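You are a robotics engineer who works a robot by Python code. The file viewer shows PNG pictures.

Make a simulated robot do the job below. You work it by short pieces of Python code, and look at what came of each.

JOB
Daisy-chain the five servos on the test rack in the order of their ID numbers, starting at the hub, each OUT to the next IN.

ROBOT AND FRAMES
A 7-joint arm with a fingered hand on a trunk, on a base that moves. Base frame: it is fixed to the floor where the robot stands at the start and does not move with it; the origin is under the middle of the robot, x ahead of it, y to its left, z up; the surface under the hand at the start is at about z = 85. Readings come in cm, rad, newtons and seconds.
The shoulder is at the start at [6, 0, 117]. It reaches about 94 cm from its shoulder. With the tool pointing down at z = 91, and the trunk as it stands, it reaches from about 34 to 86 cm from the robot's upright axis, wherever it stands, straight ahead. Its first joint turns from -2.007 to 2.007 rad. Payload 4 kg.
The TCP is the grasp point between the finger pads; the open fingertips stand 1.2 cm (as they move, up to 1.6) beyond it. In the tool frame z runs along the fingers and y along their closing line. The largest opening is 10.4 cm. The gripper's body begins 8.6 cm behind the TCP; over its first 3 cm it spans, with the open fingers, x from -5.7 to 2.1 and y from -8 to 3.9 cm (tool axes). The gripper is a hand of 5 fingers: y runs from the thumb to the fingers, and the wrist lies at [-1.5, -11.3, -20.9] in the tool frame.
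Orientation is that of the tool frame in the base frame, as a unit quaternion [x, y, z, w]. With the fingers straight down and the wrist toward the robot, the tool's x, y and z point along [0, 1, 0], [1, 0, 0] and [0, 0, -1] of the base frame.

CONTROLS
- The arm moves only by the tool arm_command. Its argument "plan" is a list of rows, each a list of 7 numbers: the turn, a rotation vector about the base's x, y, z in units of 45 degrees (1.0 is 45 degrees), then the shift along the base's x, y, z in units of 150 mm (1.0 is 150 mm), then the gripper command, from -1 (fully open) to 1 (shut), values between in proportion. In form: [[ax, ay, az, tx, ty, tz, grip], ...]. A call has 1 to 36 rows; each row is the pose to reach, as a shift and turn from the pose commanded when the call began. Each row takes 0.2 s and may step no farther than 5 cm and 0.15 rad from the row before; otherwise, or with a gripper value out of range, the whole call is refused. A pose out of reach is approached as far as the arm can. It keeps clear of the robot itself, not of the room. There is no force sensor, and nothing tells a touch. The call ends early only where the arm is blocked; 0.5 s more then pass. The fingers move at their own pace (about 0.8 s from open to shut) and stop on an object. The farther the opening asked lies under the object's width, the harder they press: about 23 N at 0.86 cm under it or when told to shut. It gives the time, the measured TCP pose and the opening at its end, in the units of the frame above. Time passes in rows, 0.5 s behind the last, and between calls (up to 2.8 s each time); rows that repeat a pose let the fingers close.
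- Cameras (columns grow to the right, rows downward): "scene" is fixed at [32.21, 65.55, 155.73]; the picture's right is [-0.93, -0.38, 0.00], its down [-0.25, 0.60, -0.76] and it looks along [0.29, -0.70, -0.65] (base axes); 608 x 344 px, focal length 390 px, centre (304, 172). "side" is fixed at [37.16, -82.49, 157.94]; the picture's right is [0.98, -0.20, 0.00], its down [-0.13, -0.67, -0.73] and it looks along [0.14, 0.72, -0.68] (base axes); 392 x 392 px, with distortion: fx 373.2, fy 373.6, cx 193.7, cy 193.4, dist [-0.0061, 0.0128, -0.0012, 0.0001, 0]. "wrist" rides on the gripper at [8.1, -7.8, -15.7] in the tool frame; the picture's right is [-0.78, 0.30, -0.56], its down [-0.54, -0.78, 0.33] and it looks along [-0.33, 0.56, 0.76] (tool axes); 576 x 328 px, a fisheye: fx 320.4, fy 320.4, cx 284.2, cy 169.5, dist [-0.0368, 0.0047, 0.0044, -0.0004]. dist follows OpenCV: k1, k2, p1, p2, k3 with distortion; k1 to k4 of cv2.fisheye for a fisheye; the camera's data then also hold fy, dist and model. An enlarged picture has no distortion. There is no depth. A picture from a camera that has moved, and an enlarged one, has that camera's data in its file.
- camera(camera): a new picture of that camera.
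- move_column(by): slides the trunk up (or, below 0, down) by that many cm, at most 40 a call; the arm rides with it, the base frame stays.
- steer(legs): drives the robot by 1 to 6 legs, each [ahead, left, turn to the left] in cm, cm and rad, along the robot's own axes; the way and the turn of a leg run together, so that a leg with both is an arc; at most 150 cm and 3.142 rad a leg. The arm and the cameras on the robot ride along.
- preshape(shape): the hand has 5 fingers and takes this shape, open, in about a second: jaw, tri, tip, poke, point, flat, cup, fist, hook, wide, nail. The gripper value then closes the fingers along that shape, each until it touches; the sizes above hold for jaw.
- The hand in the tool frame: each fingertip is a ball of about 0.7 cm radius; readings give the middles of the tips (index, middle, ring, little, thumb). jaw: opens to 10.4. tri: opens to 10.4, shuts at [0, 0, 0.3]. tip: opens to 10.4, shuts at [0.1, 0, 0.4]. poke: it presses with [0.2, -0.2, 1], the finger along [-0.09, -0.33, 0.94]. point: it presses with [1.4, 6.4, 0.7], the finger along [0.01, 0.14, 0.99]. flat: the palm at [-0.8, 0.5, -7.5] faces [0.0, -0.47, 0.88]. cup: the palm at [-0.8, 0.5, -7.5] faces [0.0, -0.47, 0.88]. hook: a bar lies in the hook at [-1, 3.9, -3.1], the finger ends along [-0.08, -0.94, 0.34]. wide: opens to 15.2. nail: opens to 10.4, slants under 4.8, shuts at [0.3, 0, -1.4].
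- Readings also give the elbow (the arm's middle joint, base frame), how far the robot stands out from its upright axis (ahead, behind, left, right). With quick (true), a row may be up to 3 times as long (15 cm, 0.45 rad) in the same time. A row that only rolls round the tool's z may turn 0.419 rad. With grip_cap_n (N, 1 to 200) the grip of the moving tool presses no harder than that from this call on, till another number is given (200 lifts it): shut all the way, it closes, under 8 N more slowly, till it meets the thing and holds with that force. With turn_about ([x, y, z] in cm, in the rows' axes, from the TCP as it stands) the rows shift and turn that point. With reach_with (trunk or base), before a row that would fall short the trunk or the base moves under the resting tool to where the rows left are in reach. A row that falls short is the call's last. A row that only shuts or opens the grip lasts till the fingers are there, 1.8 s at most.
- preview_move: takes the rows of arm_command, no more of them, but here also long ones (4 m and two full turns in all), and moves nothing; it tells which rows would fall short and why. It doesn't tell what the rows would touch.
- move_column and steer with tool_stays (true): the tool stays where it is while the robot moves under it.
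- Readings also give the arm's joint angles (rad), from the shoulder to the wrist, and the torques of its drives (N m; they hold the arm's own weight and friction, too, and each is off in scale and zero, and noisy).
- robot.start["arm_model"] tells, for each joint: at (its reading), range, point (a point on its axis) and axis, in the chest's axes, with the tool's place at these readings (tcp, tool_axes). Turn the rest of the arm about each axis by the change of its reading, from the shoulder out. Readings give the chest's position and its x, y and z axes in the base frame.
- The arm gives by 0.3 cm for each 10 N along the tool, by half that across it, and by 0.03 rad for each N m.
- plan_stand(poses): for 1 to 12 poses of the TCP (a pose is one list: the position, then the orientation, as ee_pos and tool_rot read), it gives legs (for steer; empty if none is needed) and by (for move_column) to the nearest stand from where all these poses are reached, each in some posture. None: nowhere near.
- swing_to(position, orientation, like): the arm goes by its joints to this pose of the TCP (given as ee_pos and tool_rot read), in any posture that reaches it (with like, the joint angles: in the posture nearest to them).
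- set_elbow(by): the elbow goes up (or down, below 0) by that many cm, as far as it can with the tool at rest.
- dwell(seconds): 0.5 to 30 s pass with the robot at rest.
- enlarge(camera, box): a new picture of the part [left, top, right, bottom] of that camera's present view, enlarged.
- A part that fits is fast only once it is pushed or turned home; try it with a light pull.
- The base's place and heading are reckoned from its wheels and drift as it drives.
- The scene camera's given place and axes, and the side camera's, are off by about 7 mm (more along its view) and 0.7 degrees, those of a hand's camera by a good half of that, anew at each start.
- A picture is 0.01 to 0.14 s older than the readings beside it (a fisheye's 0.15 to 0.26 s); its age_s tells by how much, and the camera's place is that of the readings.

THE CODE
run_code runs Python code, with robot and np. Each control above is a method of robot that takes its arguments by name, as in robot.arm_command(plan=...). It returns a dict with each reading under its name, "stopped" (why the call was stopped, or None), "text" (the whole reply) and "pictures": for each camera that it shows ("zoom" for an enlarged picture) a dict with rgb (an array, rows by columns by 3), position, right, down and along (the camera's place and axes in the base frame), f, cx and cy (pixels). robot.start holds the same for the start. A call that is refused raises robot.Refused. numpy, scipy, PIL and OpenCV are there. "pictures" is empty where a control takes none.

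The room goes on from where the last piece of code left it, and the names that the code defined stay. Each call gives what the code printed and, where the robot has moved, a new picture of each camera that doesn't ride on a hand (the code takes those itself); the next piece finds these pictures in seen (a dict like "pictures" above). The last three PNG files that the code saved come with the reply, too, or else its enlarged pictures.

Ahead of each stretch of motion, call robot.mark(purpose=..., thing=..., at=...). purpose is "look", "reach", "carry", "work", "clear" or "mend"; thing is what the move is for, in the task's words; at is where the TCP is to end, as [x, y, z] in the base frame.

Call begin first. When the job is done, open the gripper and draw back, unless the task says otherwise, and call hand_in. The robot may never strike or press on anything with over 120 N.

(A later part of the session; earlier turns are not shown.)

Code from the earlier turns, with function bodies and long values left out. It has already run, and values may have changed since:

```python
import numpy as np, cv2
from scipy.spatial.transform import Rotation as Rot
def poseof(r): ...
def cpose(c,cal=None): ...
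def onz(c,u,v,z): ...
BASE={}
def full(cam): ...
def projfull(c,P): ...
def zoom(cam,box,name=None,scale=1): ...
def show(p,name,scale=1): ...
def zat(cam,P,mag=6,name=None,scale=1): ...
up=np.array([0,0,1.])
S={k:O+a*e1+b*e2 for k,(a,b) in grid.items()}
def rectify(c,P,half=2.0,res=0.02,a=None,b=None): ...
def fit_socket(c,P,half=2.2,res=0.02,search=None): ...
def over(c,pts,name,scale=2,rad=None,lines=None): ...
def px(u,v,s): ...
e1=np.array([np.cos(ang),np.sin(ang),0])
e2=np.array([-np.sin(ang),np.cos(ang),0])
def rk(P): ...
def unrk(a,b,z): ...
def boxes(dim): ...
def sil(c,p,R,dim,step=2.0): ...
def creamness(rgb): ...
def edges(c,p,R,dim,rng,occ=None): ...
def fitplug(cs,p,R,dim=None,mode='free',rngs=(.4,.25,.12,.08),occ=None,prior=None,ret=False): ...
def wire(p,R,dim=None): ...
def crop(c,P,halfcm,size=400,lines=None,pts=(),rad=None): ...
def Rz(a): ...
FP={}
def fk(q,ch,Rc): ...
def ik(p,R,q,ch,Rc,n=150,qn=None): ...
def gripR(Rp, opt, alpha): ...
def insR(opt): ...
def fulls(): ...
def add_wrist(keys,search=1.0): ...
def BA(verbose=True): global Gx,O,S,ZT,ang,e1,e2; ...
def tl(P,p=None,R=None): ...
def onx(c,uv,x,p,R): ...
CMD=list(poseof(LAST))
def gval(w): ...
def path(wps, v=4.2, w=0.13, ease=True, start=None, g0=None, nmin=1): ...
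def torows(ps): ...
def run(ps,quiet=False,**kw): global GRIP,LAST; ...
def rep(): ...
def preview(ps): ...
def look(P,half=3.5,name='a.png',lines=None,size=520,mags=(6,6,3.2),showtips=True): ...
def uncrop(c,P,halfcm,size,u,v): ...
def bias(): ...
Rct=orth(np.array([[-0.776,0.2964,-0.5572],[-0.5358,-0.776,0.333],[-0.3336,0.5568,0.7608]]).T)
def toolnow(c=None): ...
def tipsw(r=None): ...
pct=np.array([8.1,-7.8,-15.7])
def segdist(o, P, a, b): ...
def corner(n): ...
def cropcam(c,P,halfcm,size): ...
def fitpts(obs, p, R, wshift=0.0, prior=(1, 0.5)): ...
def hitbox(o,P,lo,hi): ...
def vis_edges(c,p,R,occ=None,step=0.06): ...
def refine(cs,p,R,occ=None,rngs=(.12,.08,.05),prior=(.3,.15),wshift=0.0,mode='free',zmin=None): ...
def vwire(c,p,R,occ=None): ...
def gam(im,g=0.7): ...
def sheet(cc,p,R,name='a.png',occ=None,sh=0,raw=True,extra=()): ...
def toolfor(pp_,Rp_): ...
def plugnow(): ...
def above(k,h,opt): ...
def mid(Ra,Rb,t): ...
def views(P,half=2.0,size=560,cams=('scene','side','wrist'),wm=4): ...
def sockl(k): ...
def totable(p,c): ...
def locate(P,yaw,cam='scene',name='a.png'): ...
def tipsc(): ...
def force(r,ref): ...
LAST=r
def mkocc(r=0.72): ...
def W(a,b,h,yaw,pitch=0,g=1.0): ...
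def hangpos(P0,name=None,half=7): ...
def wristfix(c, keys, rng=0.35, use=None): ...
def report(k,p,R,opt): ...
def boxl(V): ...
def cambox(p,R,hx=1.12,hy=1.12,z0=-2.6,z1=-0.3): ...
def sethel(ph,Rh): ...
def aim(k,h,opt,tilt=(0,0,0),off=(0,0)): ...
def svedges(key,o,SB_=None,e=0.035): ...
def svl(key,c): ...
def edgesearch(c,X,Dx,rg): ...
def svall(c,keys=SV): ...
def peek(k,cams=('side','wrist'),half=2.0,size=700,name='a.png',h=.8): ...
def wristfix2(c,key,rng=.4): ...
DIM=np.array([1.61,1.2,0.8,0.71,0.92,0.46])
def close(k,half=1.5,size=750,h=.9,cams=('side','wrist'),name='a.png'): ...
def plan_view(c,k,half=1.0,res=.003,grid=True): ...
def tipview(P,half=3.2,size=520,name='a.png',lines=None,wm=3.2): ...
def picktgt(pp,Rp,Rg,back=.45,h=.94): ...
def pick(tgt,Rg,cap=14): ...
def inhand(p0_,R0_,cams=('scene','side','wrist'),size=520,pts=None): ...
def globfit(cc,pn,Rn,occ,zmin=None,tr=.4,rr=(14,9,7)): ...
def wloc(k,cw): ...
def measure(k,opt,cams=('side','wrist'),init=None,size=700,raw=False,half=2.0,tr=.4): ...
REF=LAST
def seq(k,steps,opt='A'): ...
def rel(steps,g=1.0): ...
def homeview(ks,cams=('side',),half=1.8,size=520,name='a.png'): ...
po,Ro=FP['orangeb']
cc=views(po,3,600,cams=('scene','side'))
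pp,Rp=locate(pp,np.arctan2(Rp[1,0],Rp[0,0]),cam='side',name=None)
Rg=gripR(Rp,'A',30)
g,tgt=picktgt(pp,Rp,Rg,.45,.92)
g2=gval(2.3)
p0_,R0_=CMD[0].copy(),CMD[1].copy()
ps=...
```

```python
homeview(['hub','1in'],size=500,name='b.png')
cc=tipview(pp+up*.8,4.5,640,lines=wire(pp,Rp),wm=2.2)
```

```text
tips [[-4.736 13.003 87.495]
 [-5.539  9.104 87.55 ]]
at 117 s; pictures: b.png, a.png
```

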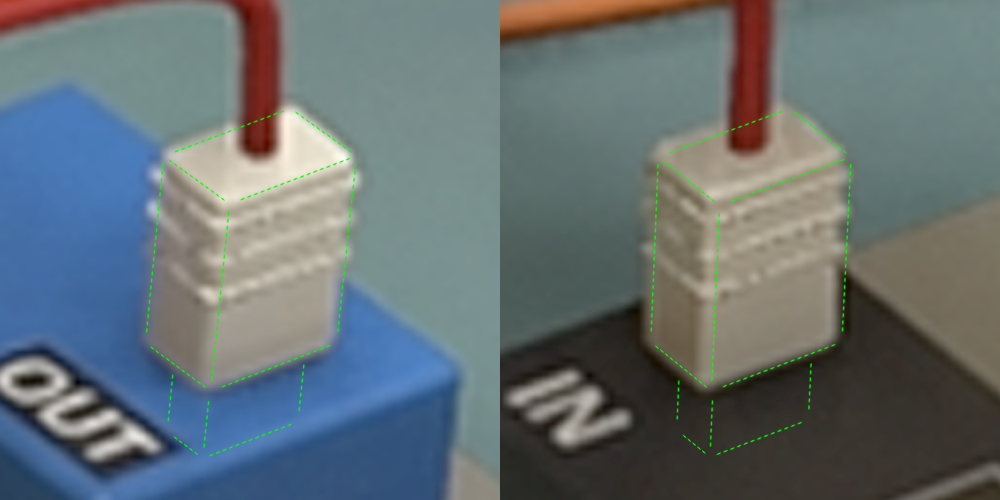

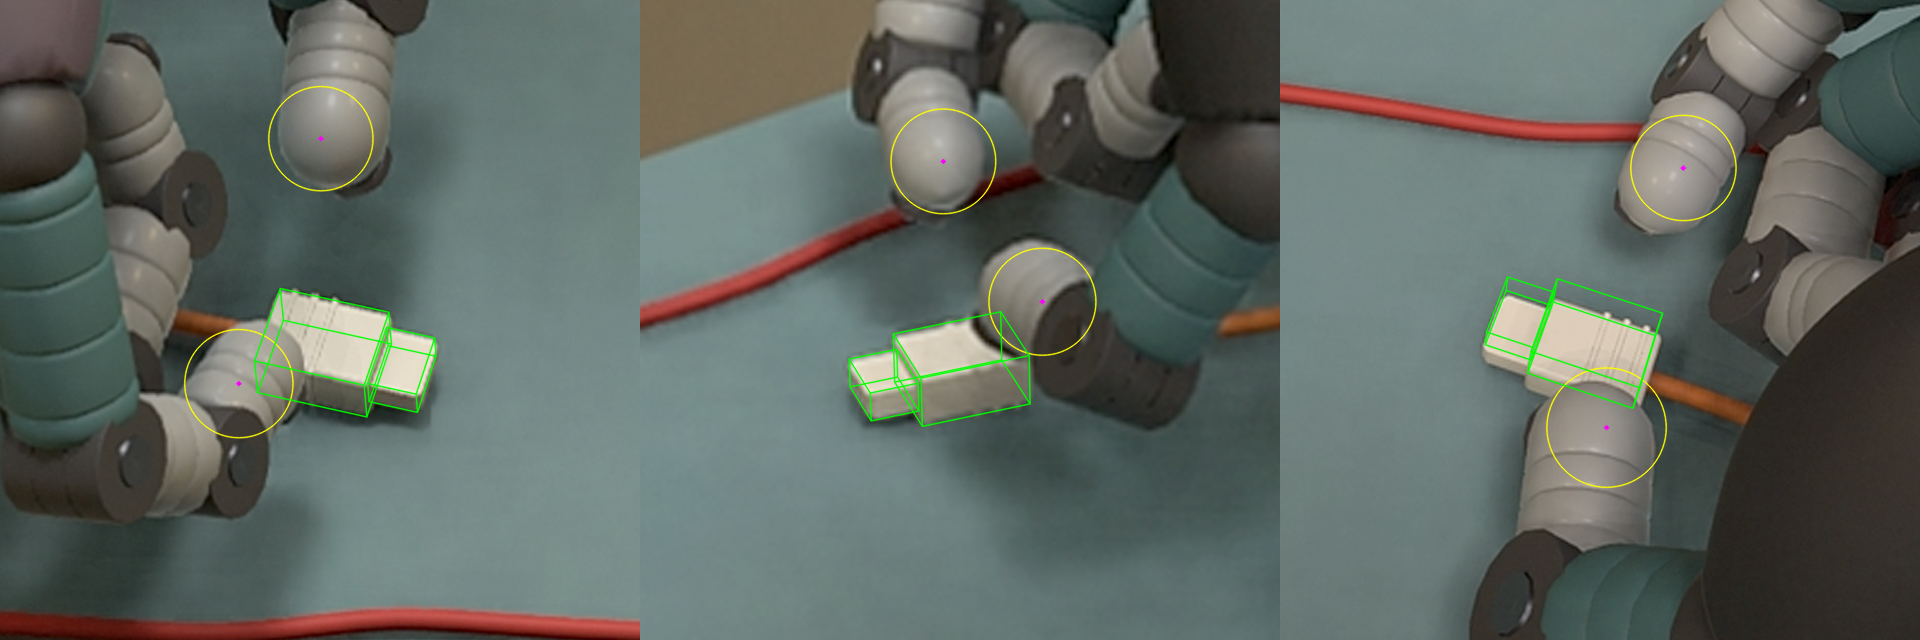

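```python
g,tgt=picktgt(pp,Rp,Rg,.57,.86)
pick(tgt,Rg,12)
P0=pp+up*1.8
```

```text
t 120.9 tcp [-5.513 11.038 86.29 ] err [ 0.045 -0.099  0.008] rot [-0.03  0.11 -0.04] w 0.4 tips [0.48, 0.84, -1.2] [0.26, -1.38, -1.42] 
 q [0.22, 1.155, 0.428, 1.449, 0.45, 0.937, -1.492] tau [-0.69, -24.9, 5.12, -2.79, 0.78, 0.5, 0.08] elbow [-16. -13. 131.]
["joints allow a turn about the tool's z of: [3.665, -1.571]"]
at 121 s; pictures: scene, side
```

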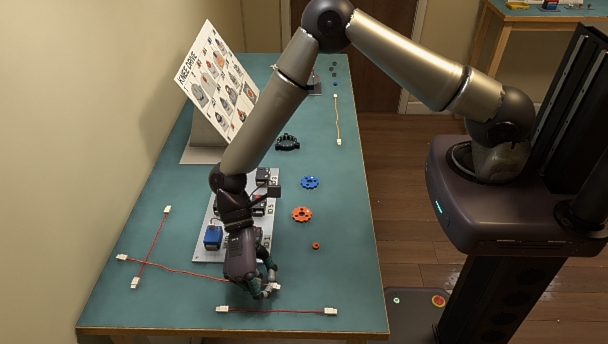

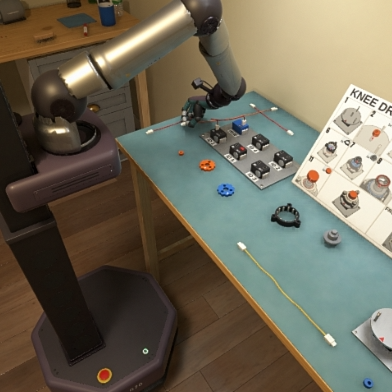

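```python
ph,Rh,cc=inhand(P0,Rp,size=620)
show(np.hstack([gam(c['rgb']) for c in cc]),'b.png')
print('tips in plug frame',(tipsc()[[0,4]]-ph)@Rh)
```

```text
[-5.728 10.817 86.99 ] [1.333 0.72  1.556] {'n': [130, 128, 65], 'med': 0.006, 'shift': array([ 0.04 , -0.034, -0.003])} in tool [ 0.437 -0.349 -0.566]
tips in plug frame [[-0.319 -1.168  0.594]
 [-0.56   1.061  0.62 ]]
at 121 s; pictures: a.png, b.png
```

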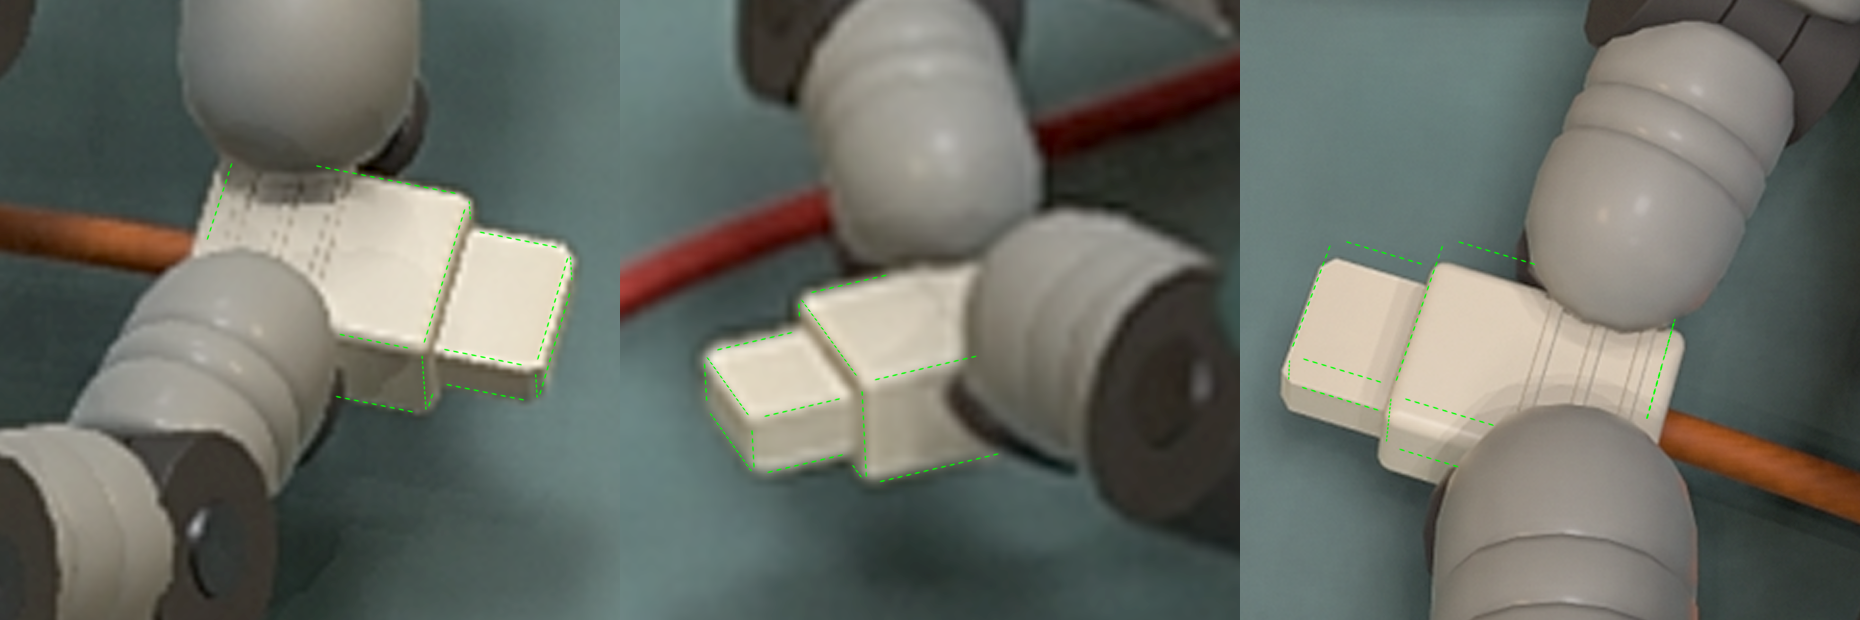

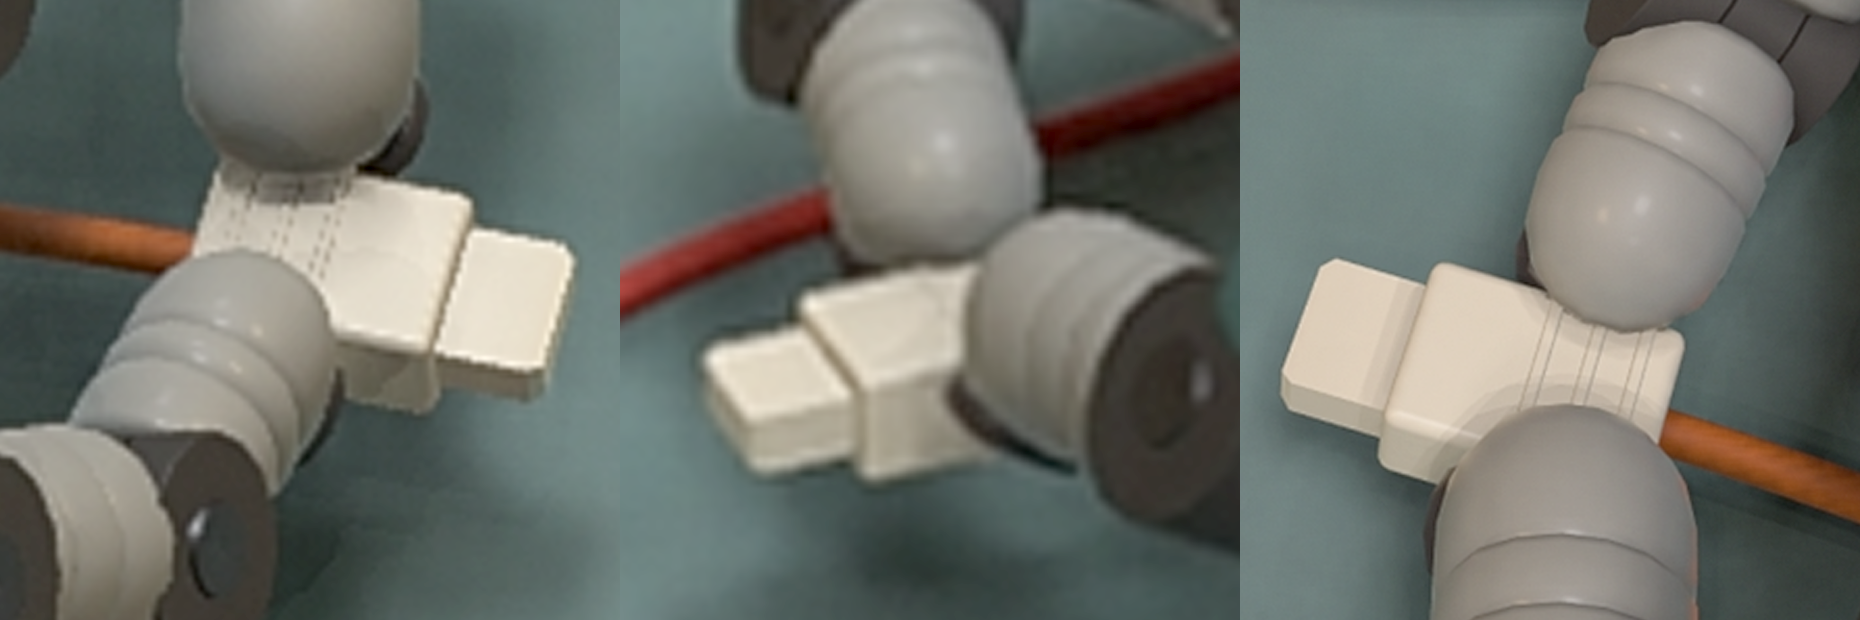

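```python
sethel(ph,Rh)
pA,RA=aim('2in',.6,'A',tilt=(8,4,0),off=(-.1,.05))
print(rk(pA),rk(cambox(pA,RA)).min(0),rk(cambox(pA,RA)).max(0),'beta',np.degrees(np.arccos(-RA[2,2])))
ps=path([W(-3.2,9.3,9,162,4),W(1,5,16,147,15),W(3,-4,17,127,35),W(6.3,-13.5,14,106,58),(pA+up*2.5+.6*e2-.3*e1,mid(W(0,0,0,106,58)[1],RA,.85),1.0),(pA,RA,1.0)],v=3.3,w=.11)
print(len(ps)); preview(ps)
for p_,R_,_ in ps[-8:]: print(rk(p_).round(1),rk(cambox(p_,R_)).min(0).round(1),rk(p_+R_@[-1.5,-11.3,-20.9]).round(1))
robot.mark(purpose='carry',thing='orange cable plug to ID2 IN',at=[float(x) for x in pA])
run(ps)
```

```text
[  9.371 -21.867  90.714] [-1.389 -5.243 93.289] [ 2.351 -1.957 96.482] beta 51.24349952664783
21
every row is in reach
fingertips at the last pose, as now bent (base frame): [[81.7, 2.5, 91.1], [79.7, 4.7, 95.1], [79.7, 4.1, 96.8], [79.9, 3.9, 98.0], [79.6, 1.7, 91.5]]
[  5.8 -11.1  99.9] [ -9.6  -3.4 110.8] [ -7.2 -10.1 119.8]
[  6.5 -13.   99.1] [ -8.6  -3.5 108.8] [ -7.1  -9.7 118.4]
[  7.1 -15.   98.3] [ -7.4  -3.8 106.8] [ -6.5  -9.2 116.9]
[  7.7 -17.1  97.2] [ -6.   -4.4 104.6] [ -5.5  -8.9 115.2]
[  8.3 -19.1  95.8] [ -4.5  -5.  101.8] [ -4.4  -8.6 113. ]
[  8.9 -20.8  94.1] [-3.  -5.3 98.5] [ -3.1  -8.  110.2]
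[  9.2 -21.6  92.1] [-1.9 -5.3 95.3] [ -2.2  -7.2 107.3]
[  9.4 -21.9  90.7] [-1.4 -5.2 93.3] [ -1.7  -6.8 105.4]
t 125.7 tcp [  9.351 -21.837  90.76 ] err [-0.02   0.03   0.046] rot [-0.09 -0.04  0.13] w 0.01 tips [0.52, 0.15, -1.54] [0.19, -0.87, -1.61] 
 q [-0.082, 0.986, -0.131, 1.676, 1.133, -0.651, -1.606] tau [-0.12, -23.37, -1.84, -3.31, -0.52, -0.64, 0.1] elbow [-18.  -4. 136.]
["joints allow a turn about the tool's z of: [5.934, -0.349]"]
at 126 s; pictures: scene, side
```

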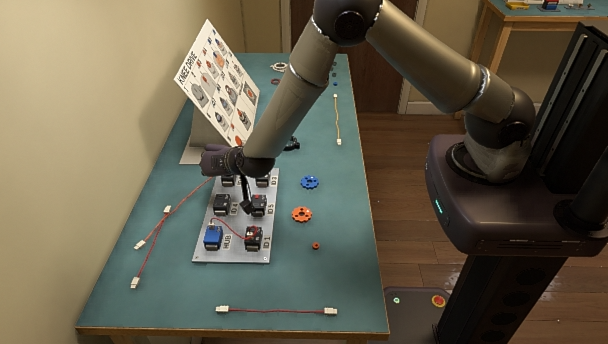

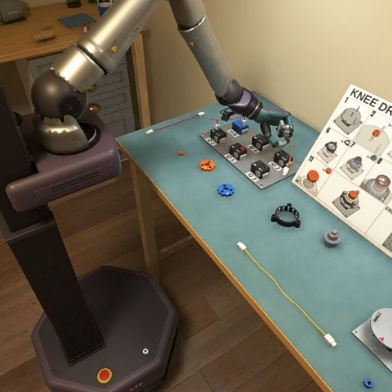

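```python
def overview(name='o.png',P=None):
    fulls(); P=unrk(7,-9,ZT+3) if P is None else P
    a=zat('scene',P,2.2)['rgb']; b=zat('side',P,2.6)['rgb']
    H=700; a=cv2.resize(a,(int(a.shape[1]*H/a.shape[0]),H),interpolation=cv2.INTER_CUBIC); b=cv2.resize(b,(H,H),interpolation=cv2.INTER_CUBIC)
    show(np.hstack([a,b]),name)
overview()
ph,Rh,cc=measure('2in','A',raw=True)
```

```text
wrist shift [-0.302 -0.088 -0.155] far [ 0.07  0.1  -0.08] score 0.97
wrist shift [-0.006 -0.026  0.042] score -0.14
nose tip a,b,h [-0.264  0.238  0.215] rot about a,b,z [-0.  -0.3 -0.1]
{'n': [39, 55], 'med': 0.003, 'shift': array([0., 0., 0.])} -0.575
nose tip a,b,h [-0.272  0.24   0.204] rot about a,b,z [-0.3  0.4  0.6]
at 126 s; pictures: o.png, a.png
```

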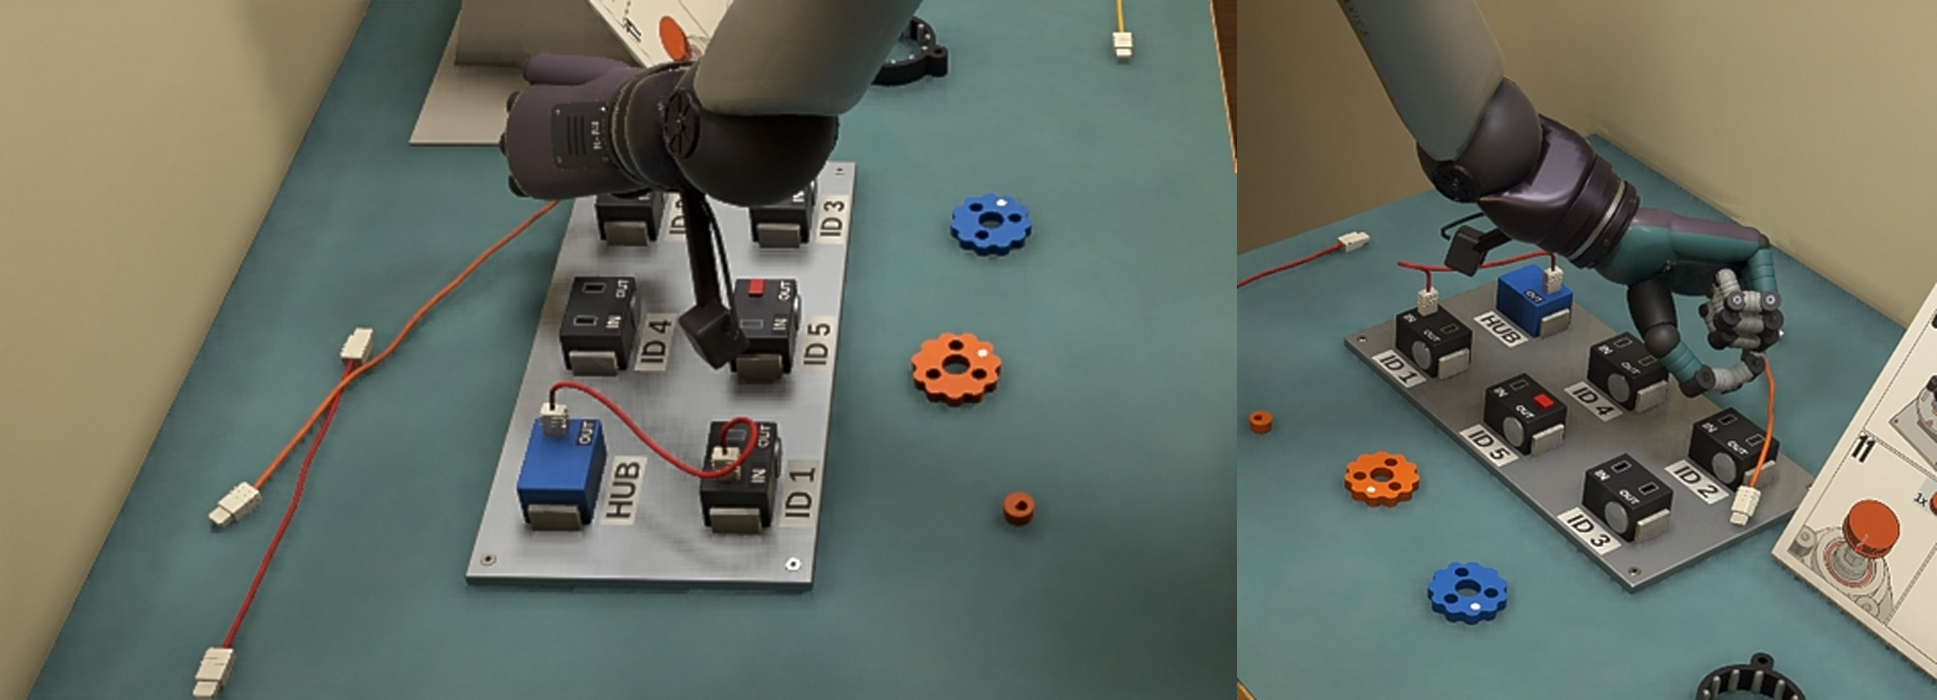

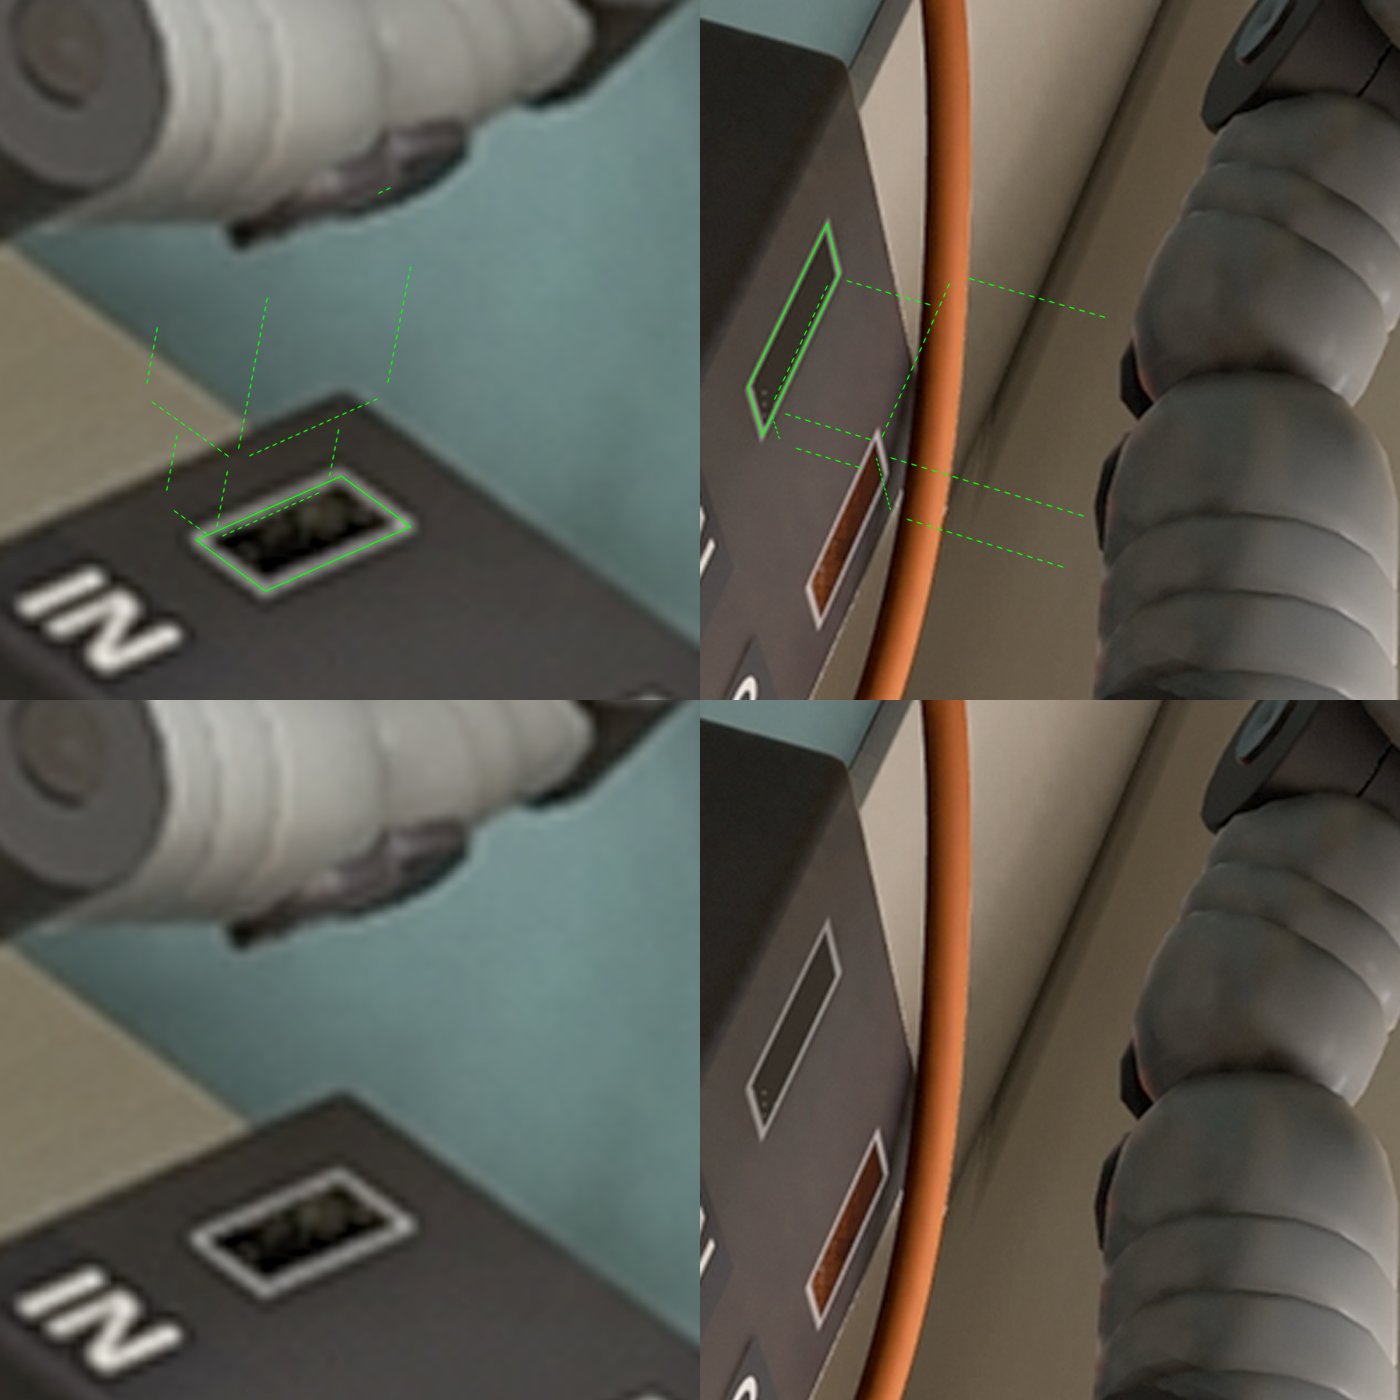

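```python
P=unrk(5,-25.5,ZT+2)
cc=views(P,4.5,640,wm=2.0)
show(np.hstack([gam(c['rgb']) for c in cc]),'a.png'); show(BASE['wrist'],'b.png',2)
```

```text
at 126 s; pictures: a.png, b.png
```

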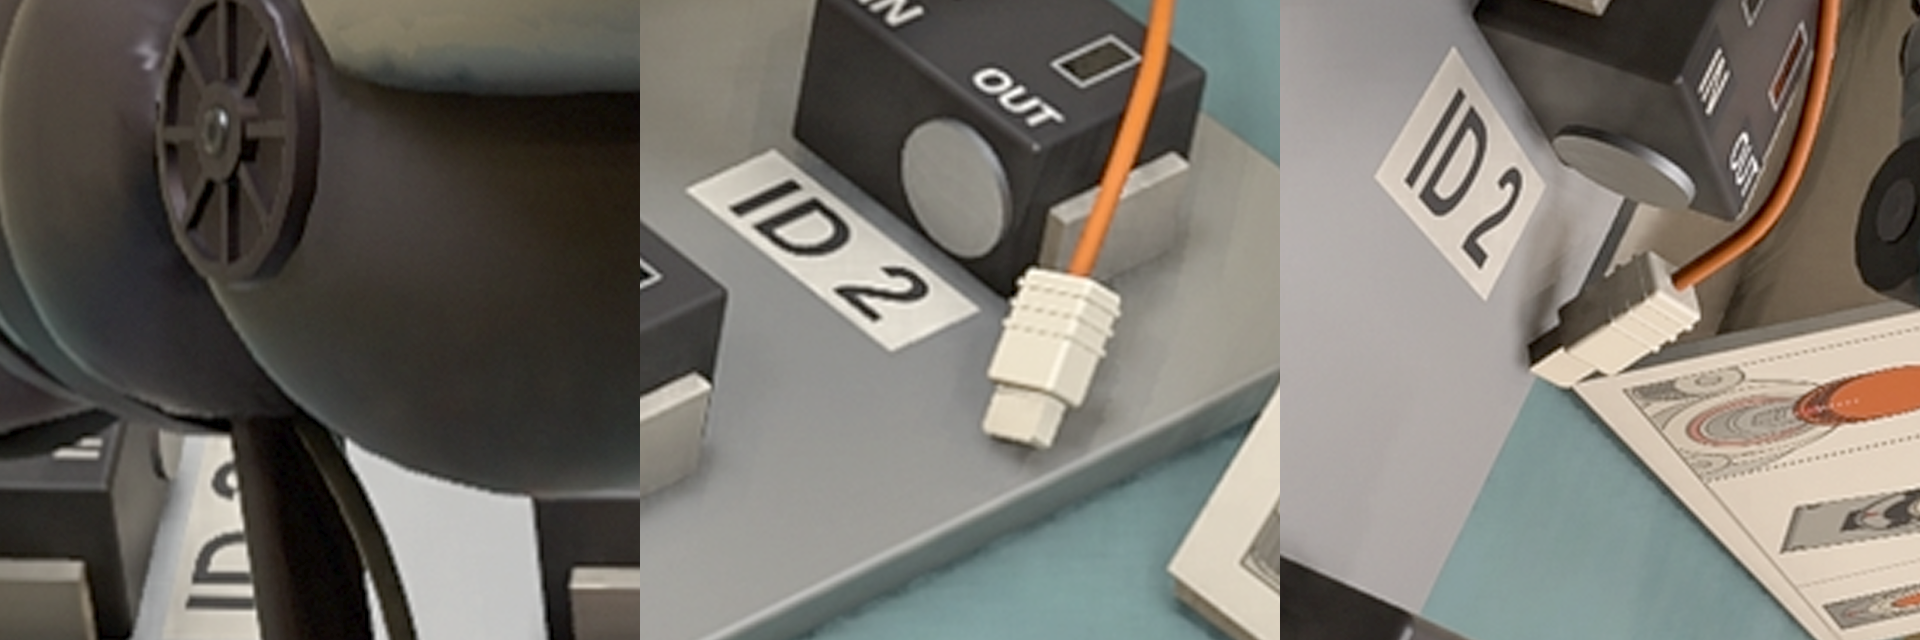

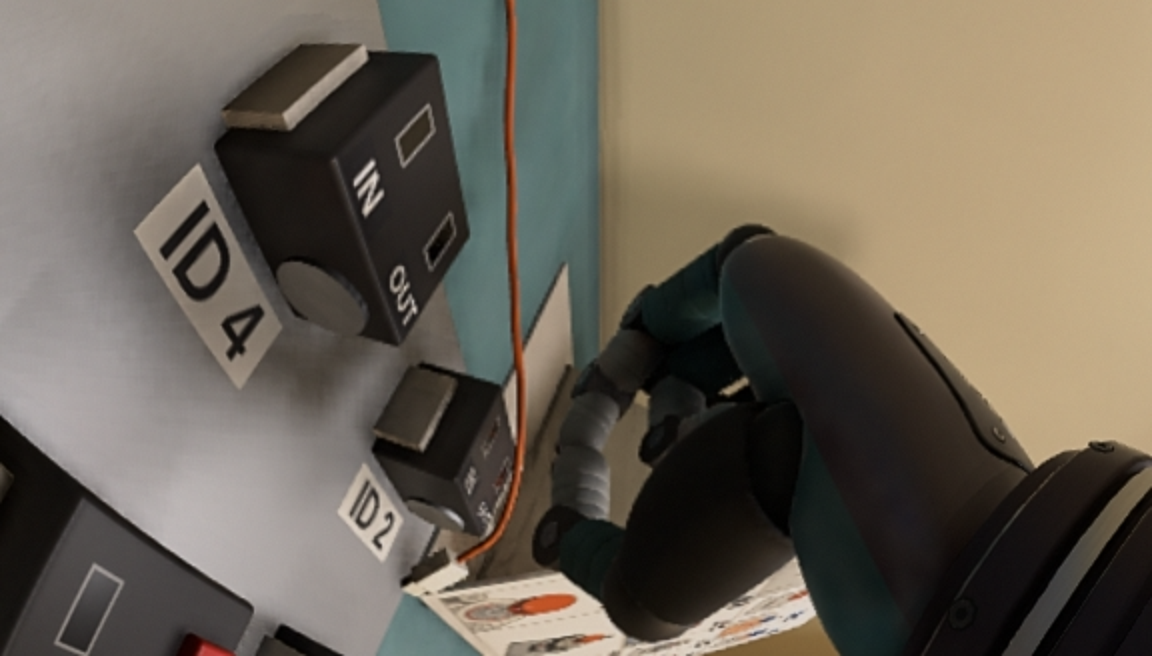

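```python
cs_,cw_=cc[1],cc[2]
sh=np.array([-0.305,-0.11,-0.12]); cw_['position']=np.array(cw_['position'])-sh
def tri2(obs):
    A=np.zeros((3,3)); b=np.zeros(3); Ls=[]
    for c,uv in obs:
        o,R=cpose(c); d=R@np.array([(uv[0]-c['cx'])/c['f'],(uv[1]-c['cy'])/c['f'],1]); d/=np.linalg.norm(d); M=np.eye(3)-np.outer(d,d); A+=M; b+=M@o; Ls.append((o,M))
    P=np.linalg.solve(A,b); return P,[round(float(np.linalg.norm(M@(P-o))),2) for o,M in Ls]
Pr,e=tri2([(cs_,(440,275)),(cw_,(398,285))]); Pn,e2_=tri2([(cs_,(378,436)),(cw_,(268,372))]); print(rk(Pr),e,rk(Pn),e2_,np.linalg.norm(Pr-Pn))
n=(Pn-Pr)/np.linalg.norm(Pn-Pr); pc=Pr+n*.805
c2=views(pc,1.8,600,cams=('side','wrist'),wm=5); c2[1]['position']=np.array(c2[1]['position'])-sh
best=[]
y0=np.cross(up,n); y0/=np.linalg.norm(y0); R0=np.array([n,y0,np.cross(n,y0)]).T
for roll in range(0,180,20):
    R_=R0@Rot.from_rotvec([np.radians(roll),0,0]).as_matrix()
    p1,R1,i=refine(c2,pc,R_,None,rngs=(.2,.12,.06)); best.append((i['med'],roll,p1,R1,i))
    print(roll,rk(p1),np.degrees(Rot.from_matrix(R0.T@R1).as_rotvec()).round(),i['n'],i['med'])
show(np.hstack([c['rgb'] for c in c2]),'a.png')
```

```text
[  6.329 -26.299  87.708] [0.04, 0.04] [  4.726 -27.159  86.136] [0.01, 0.01] 2.403810894053905
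0 [  5.637 -26.665  87.202] [ 7.  1. -0.] [163, 121] 0.011
20 [  5.748 -26.576  87.091] [32.  1. -1.] [191, 188] 0.01
40 [  5.748 -26.576  87.092] [32.  1. -1.] [189, 190] 0.01
60 [  5.748 -26.575  87.092] [33.  1. -1.] [189, 190] 0.01
80 [  5.68  -26.389  87.111] [78. -1. -5.] [81, 130] 0.014
100 [  5.828 -26.665  87.101] [102.   2.  -4.] [152, 126] 0.01
120 [  5.75  -26.564  87.077] [142.   1.  -2.] [159, 143] 0.009
140 [  5.757 -26.563  87.08 ] [144.   0.  -2.] [158, 137] 0.009
160 [  5.756 -26.563  87.086] [145.   1.  -3.] [157, 136] 0.01
at 126 s; pictures: a.png
```

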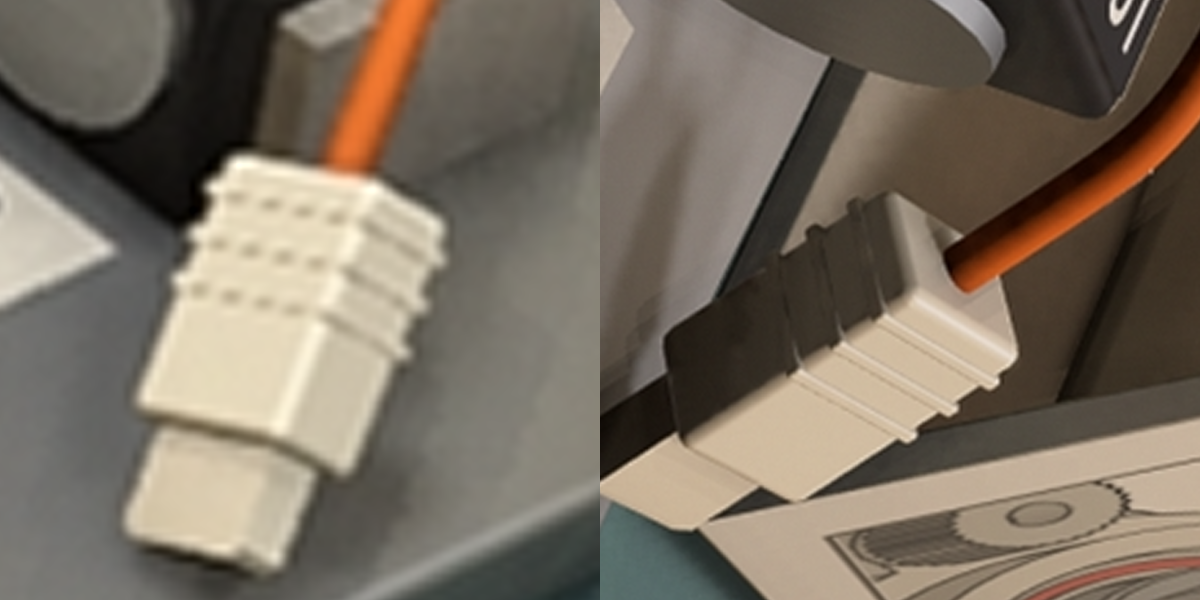

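```python
_,_,pp,Rp,_=best[2]; print(rk(pp),np.array([[v@e1,v@e2,v[2]] for v in Rp.T]))
sheet(c2,pp,Rp,'b.png',raw=False)
pt,Rt=poseof(LAST); Pc=pt+Rt@[-1.5,-1.5,-7]
fulls(); H1=cropcam(zat('side',Pc,4.5),Pc,9,900); H2=cropcam(zat('scene',Pc,3.5),Pc,9,900)
T=np.array(LAST['fingertips'])@Rt.T+pt
show(np.hstack([over(dict(c,rgb=gam(c['rgb'])),T,None,1,.72) for c in (H1,H2)]),'a.png')
show(gam(BASE['wrist']['rgb'],.6),'c.png',3); print(LAST['fingertips'])
```

```text
[  5.748 -26.576  87.092] [[-0.66  -0.343 -0.668]
 [ 0.079 -0.916  0.393]
 [-0.747  0.206  0.632]]
[[0.52, 0.15, -1.54], [-0.86, -0.14, -5.96], [-2.55, -0.46, -6.59], [-3.73, -0.63, -7.12], [0.19, -0.87, -1.61]]
at 126 s; pictures: b.png, a.png, c.png
```

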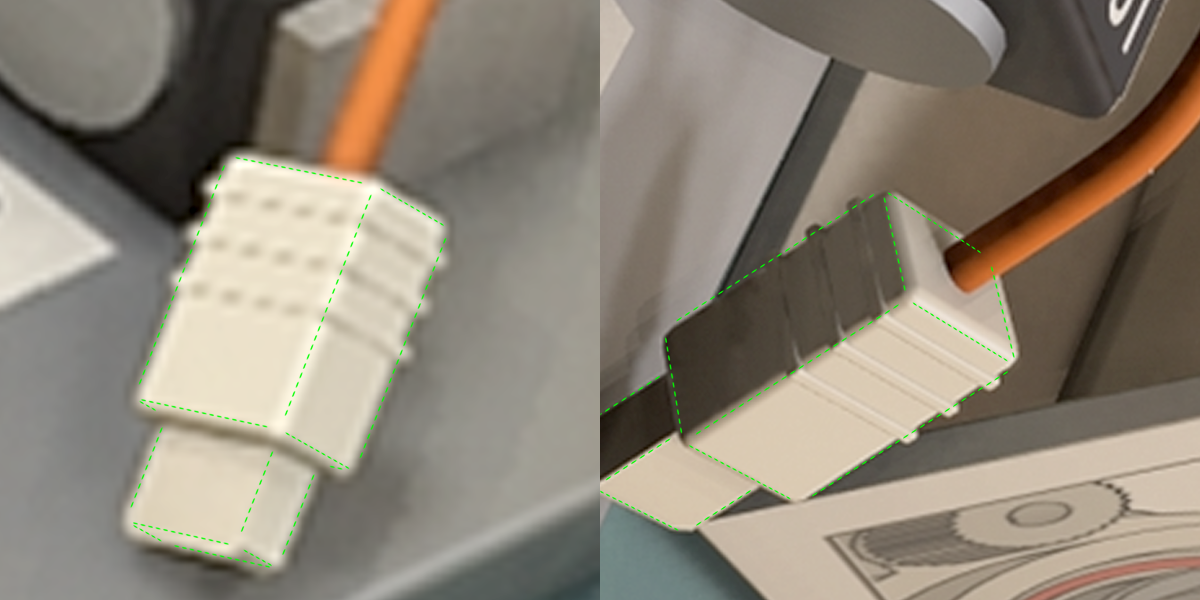

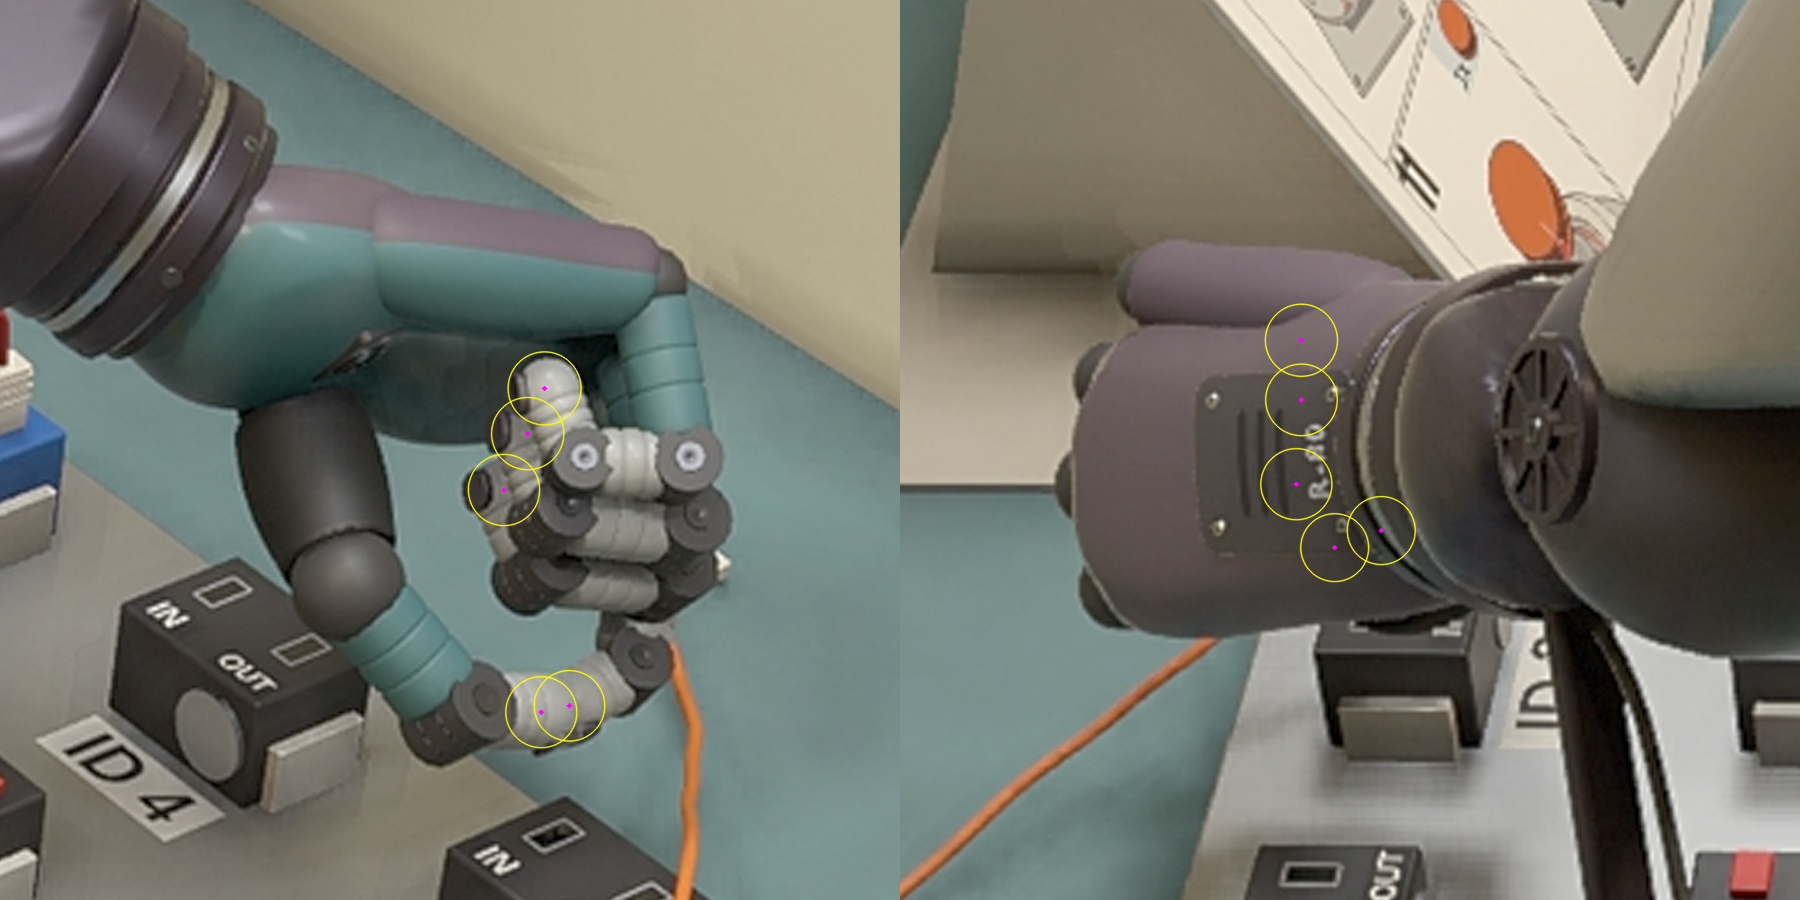

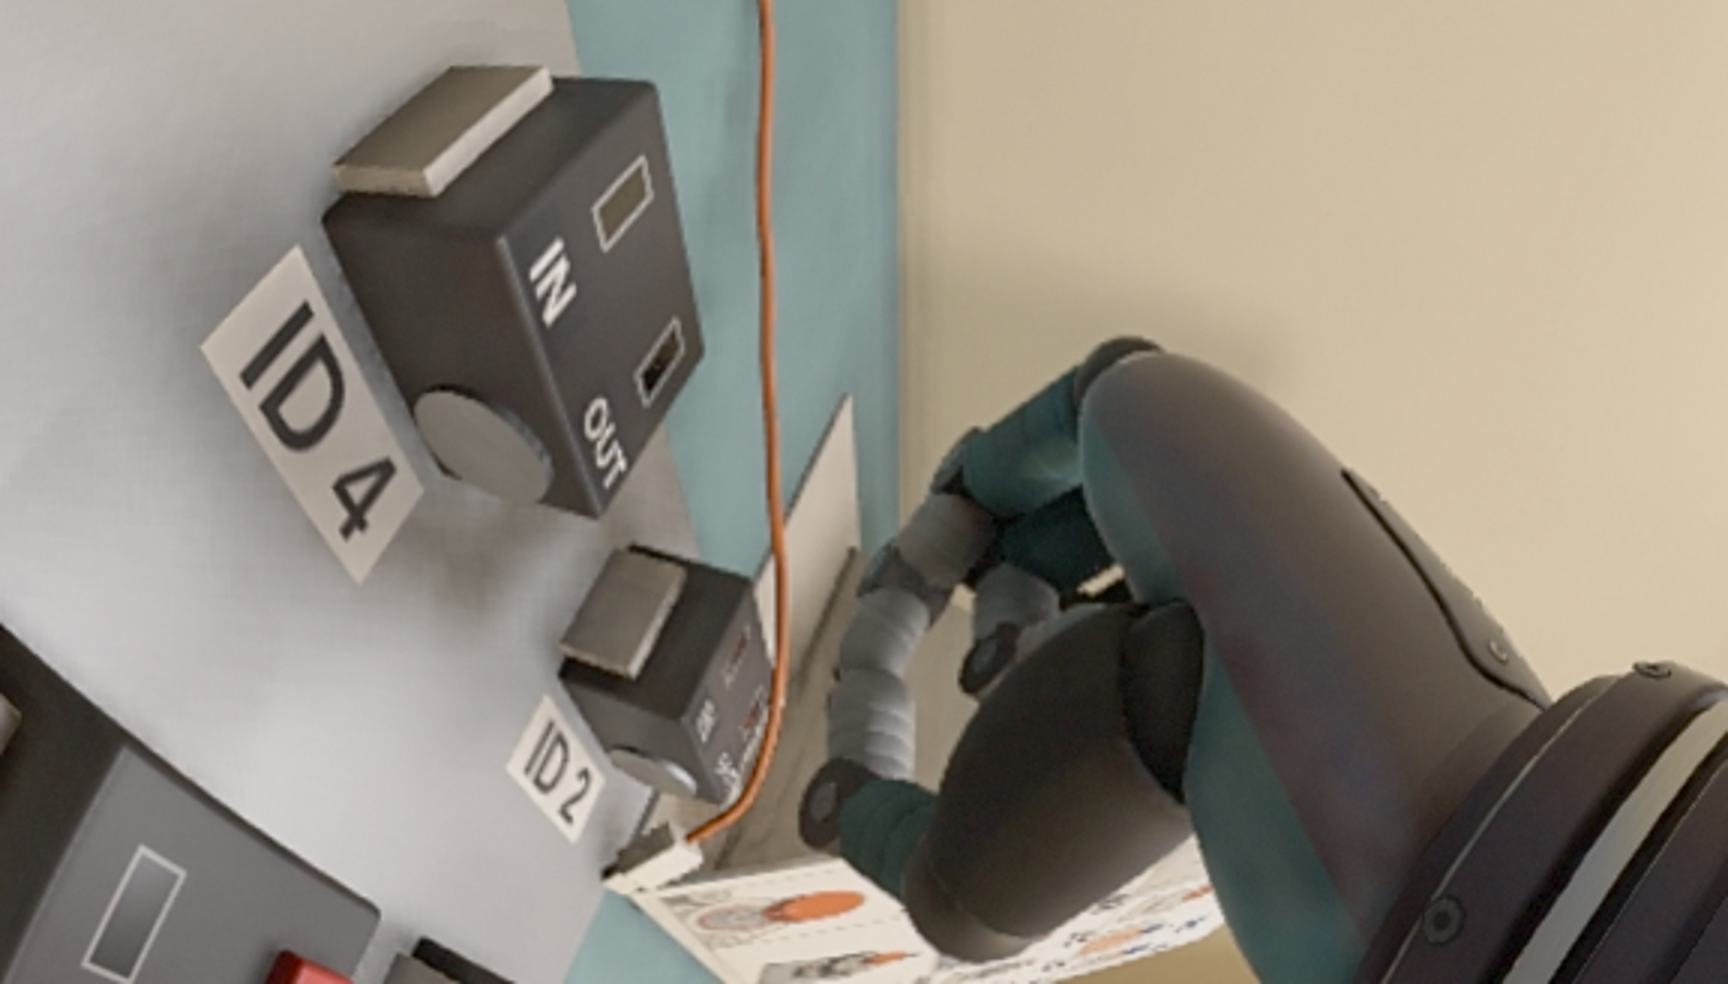

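```python
for nm,uv,x in [('lMCP',(655,275),-4.6),('lPIP',(690,456),-4.85),('lDIP',(585,456),-4.55),('rPIP',(700,513),-3.4),('rDIP',(568,503),-3.3),('mPIP',(690,572),-1.8),('mDIP',(548,570),-1.7),('iDIP',(643,657),-.2),('tIP',(485,695),-.55),('tMCP',(348,585),.2),('tB',(305,420),0),('wristring',(160,190),-1.5),('heel',(200,330),-1.5),('back',(330,200),-4)]:
    print(nm,onx(H1,uv,x,pt,Rt).round(2))
W_=BASE['wrist']; K=np.array([[320.4,0,284.2],[0,320.4,169.5],[0,0,1]]); D=np.array([-0.0368,0.0047,0.0044,-0.0004])
for nm,uv,x in [('iDIP',(905,585),.45),('iPIP',(975,475),.5),('iMCP',(1125,385),.5),('tIP',(840,800),.25),('tMCP',(970,890),.25),('mDIP',(990,660),-.5)]:
    q=cv2.fisheye.undistortPoints(np.array([[[uv[0]/3,uv[1]/3]]],float),K,D)[0,0]; d=Rct@np.r_[q,1]; print('w',nm,(pct+d*(x-pct[0])/d[0]).round(2))
for nm,uv in [('knuckle',(1090-900,480)),('lk',(1140-900,280)),('ik',(1110-900,600))]: print(nm,[onx(H2,uv,x,pt,Rt).round(1) for x in (-4.4,-1.1,.6)])
```

```text
lMCP [-4.6   2.41 -8.29]
lPIP [-4.85  0.93 -4.64]
lDIP [-4.55 -1.2  -5.44]
rPIP [-3.4   1.88 -3.71]
rDIP [-3.3  -0.98 -4.88]
mPIP [-1.8   2.45 -2.87]
mDIP [-1.7  -0.76 -4.  ]
iDIP [-0.2   1.82 -1.8 ]
tIP [-0.55 -2.61 -2.28]
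tMCP [ 0.2  -3.89 -5.47]
tB [ 0.   -3.21 -8.87]
wristring [ -1.5   -5.23 -13.92]
heel [ -1.5   -5.85 -11.01]
back [ -4.    -3.66 -12.02]
w iDIP [ 0.45  1.53 -1.87]
w iPIP [ 0.5   3.61 -3.27]
w iMCP [ 0.5   3.79 -7.13]
w tIP [ 0.25 -2.86 -1.75]
w tMCP [ 0.25 -4.64 -5.87]
w mDIP [-0.5  -0.12 -3.85]
knuckle [array([    -4.4,  -3704. , -13165.7]), array([  -1.1,  -28.1, -120. ]), array([   0.6, 1865.6, 6600.6])]
lk [array([ -4.4,  -1.5, -22.1]), array([  -1.1,  -22.6, -100.7]), array([   0.6,  -33.5, -141.1])]
ik [array([  -4.4,  -58.1, -227.8]), array([  -1.1,  -22.7, -101. ]), array([  0.6,  -4.5, -35.6])]
at 126 s; pictures: none, as the robot has not moved
```

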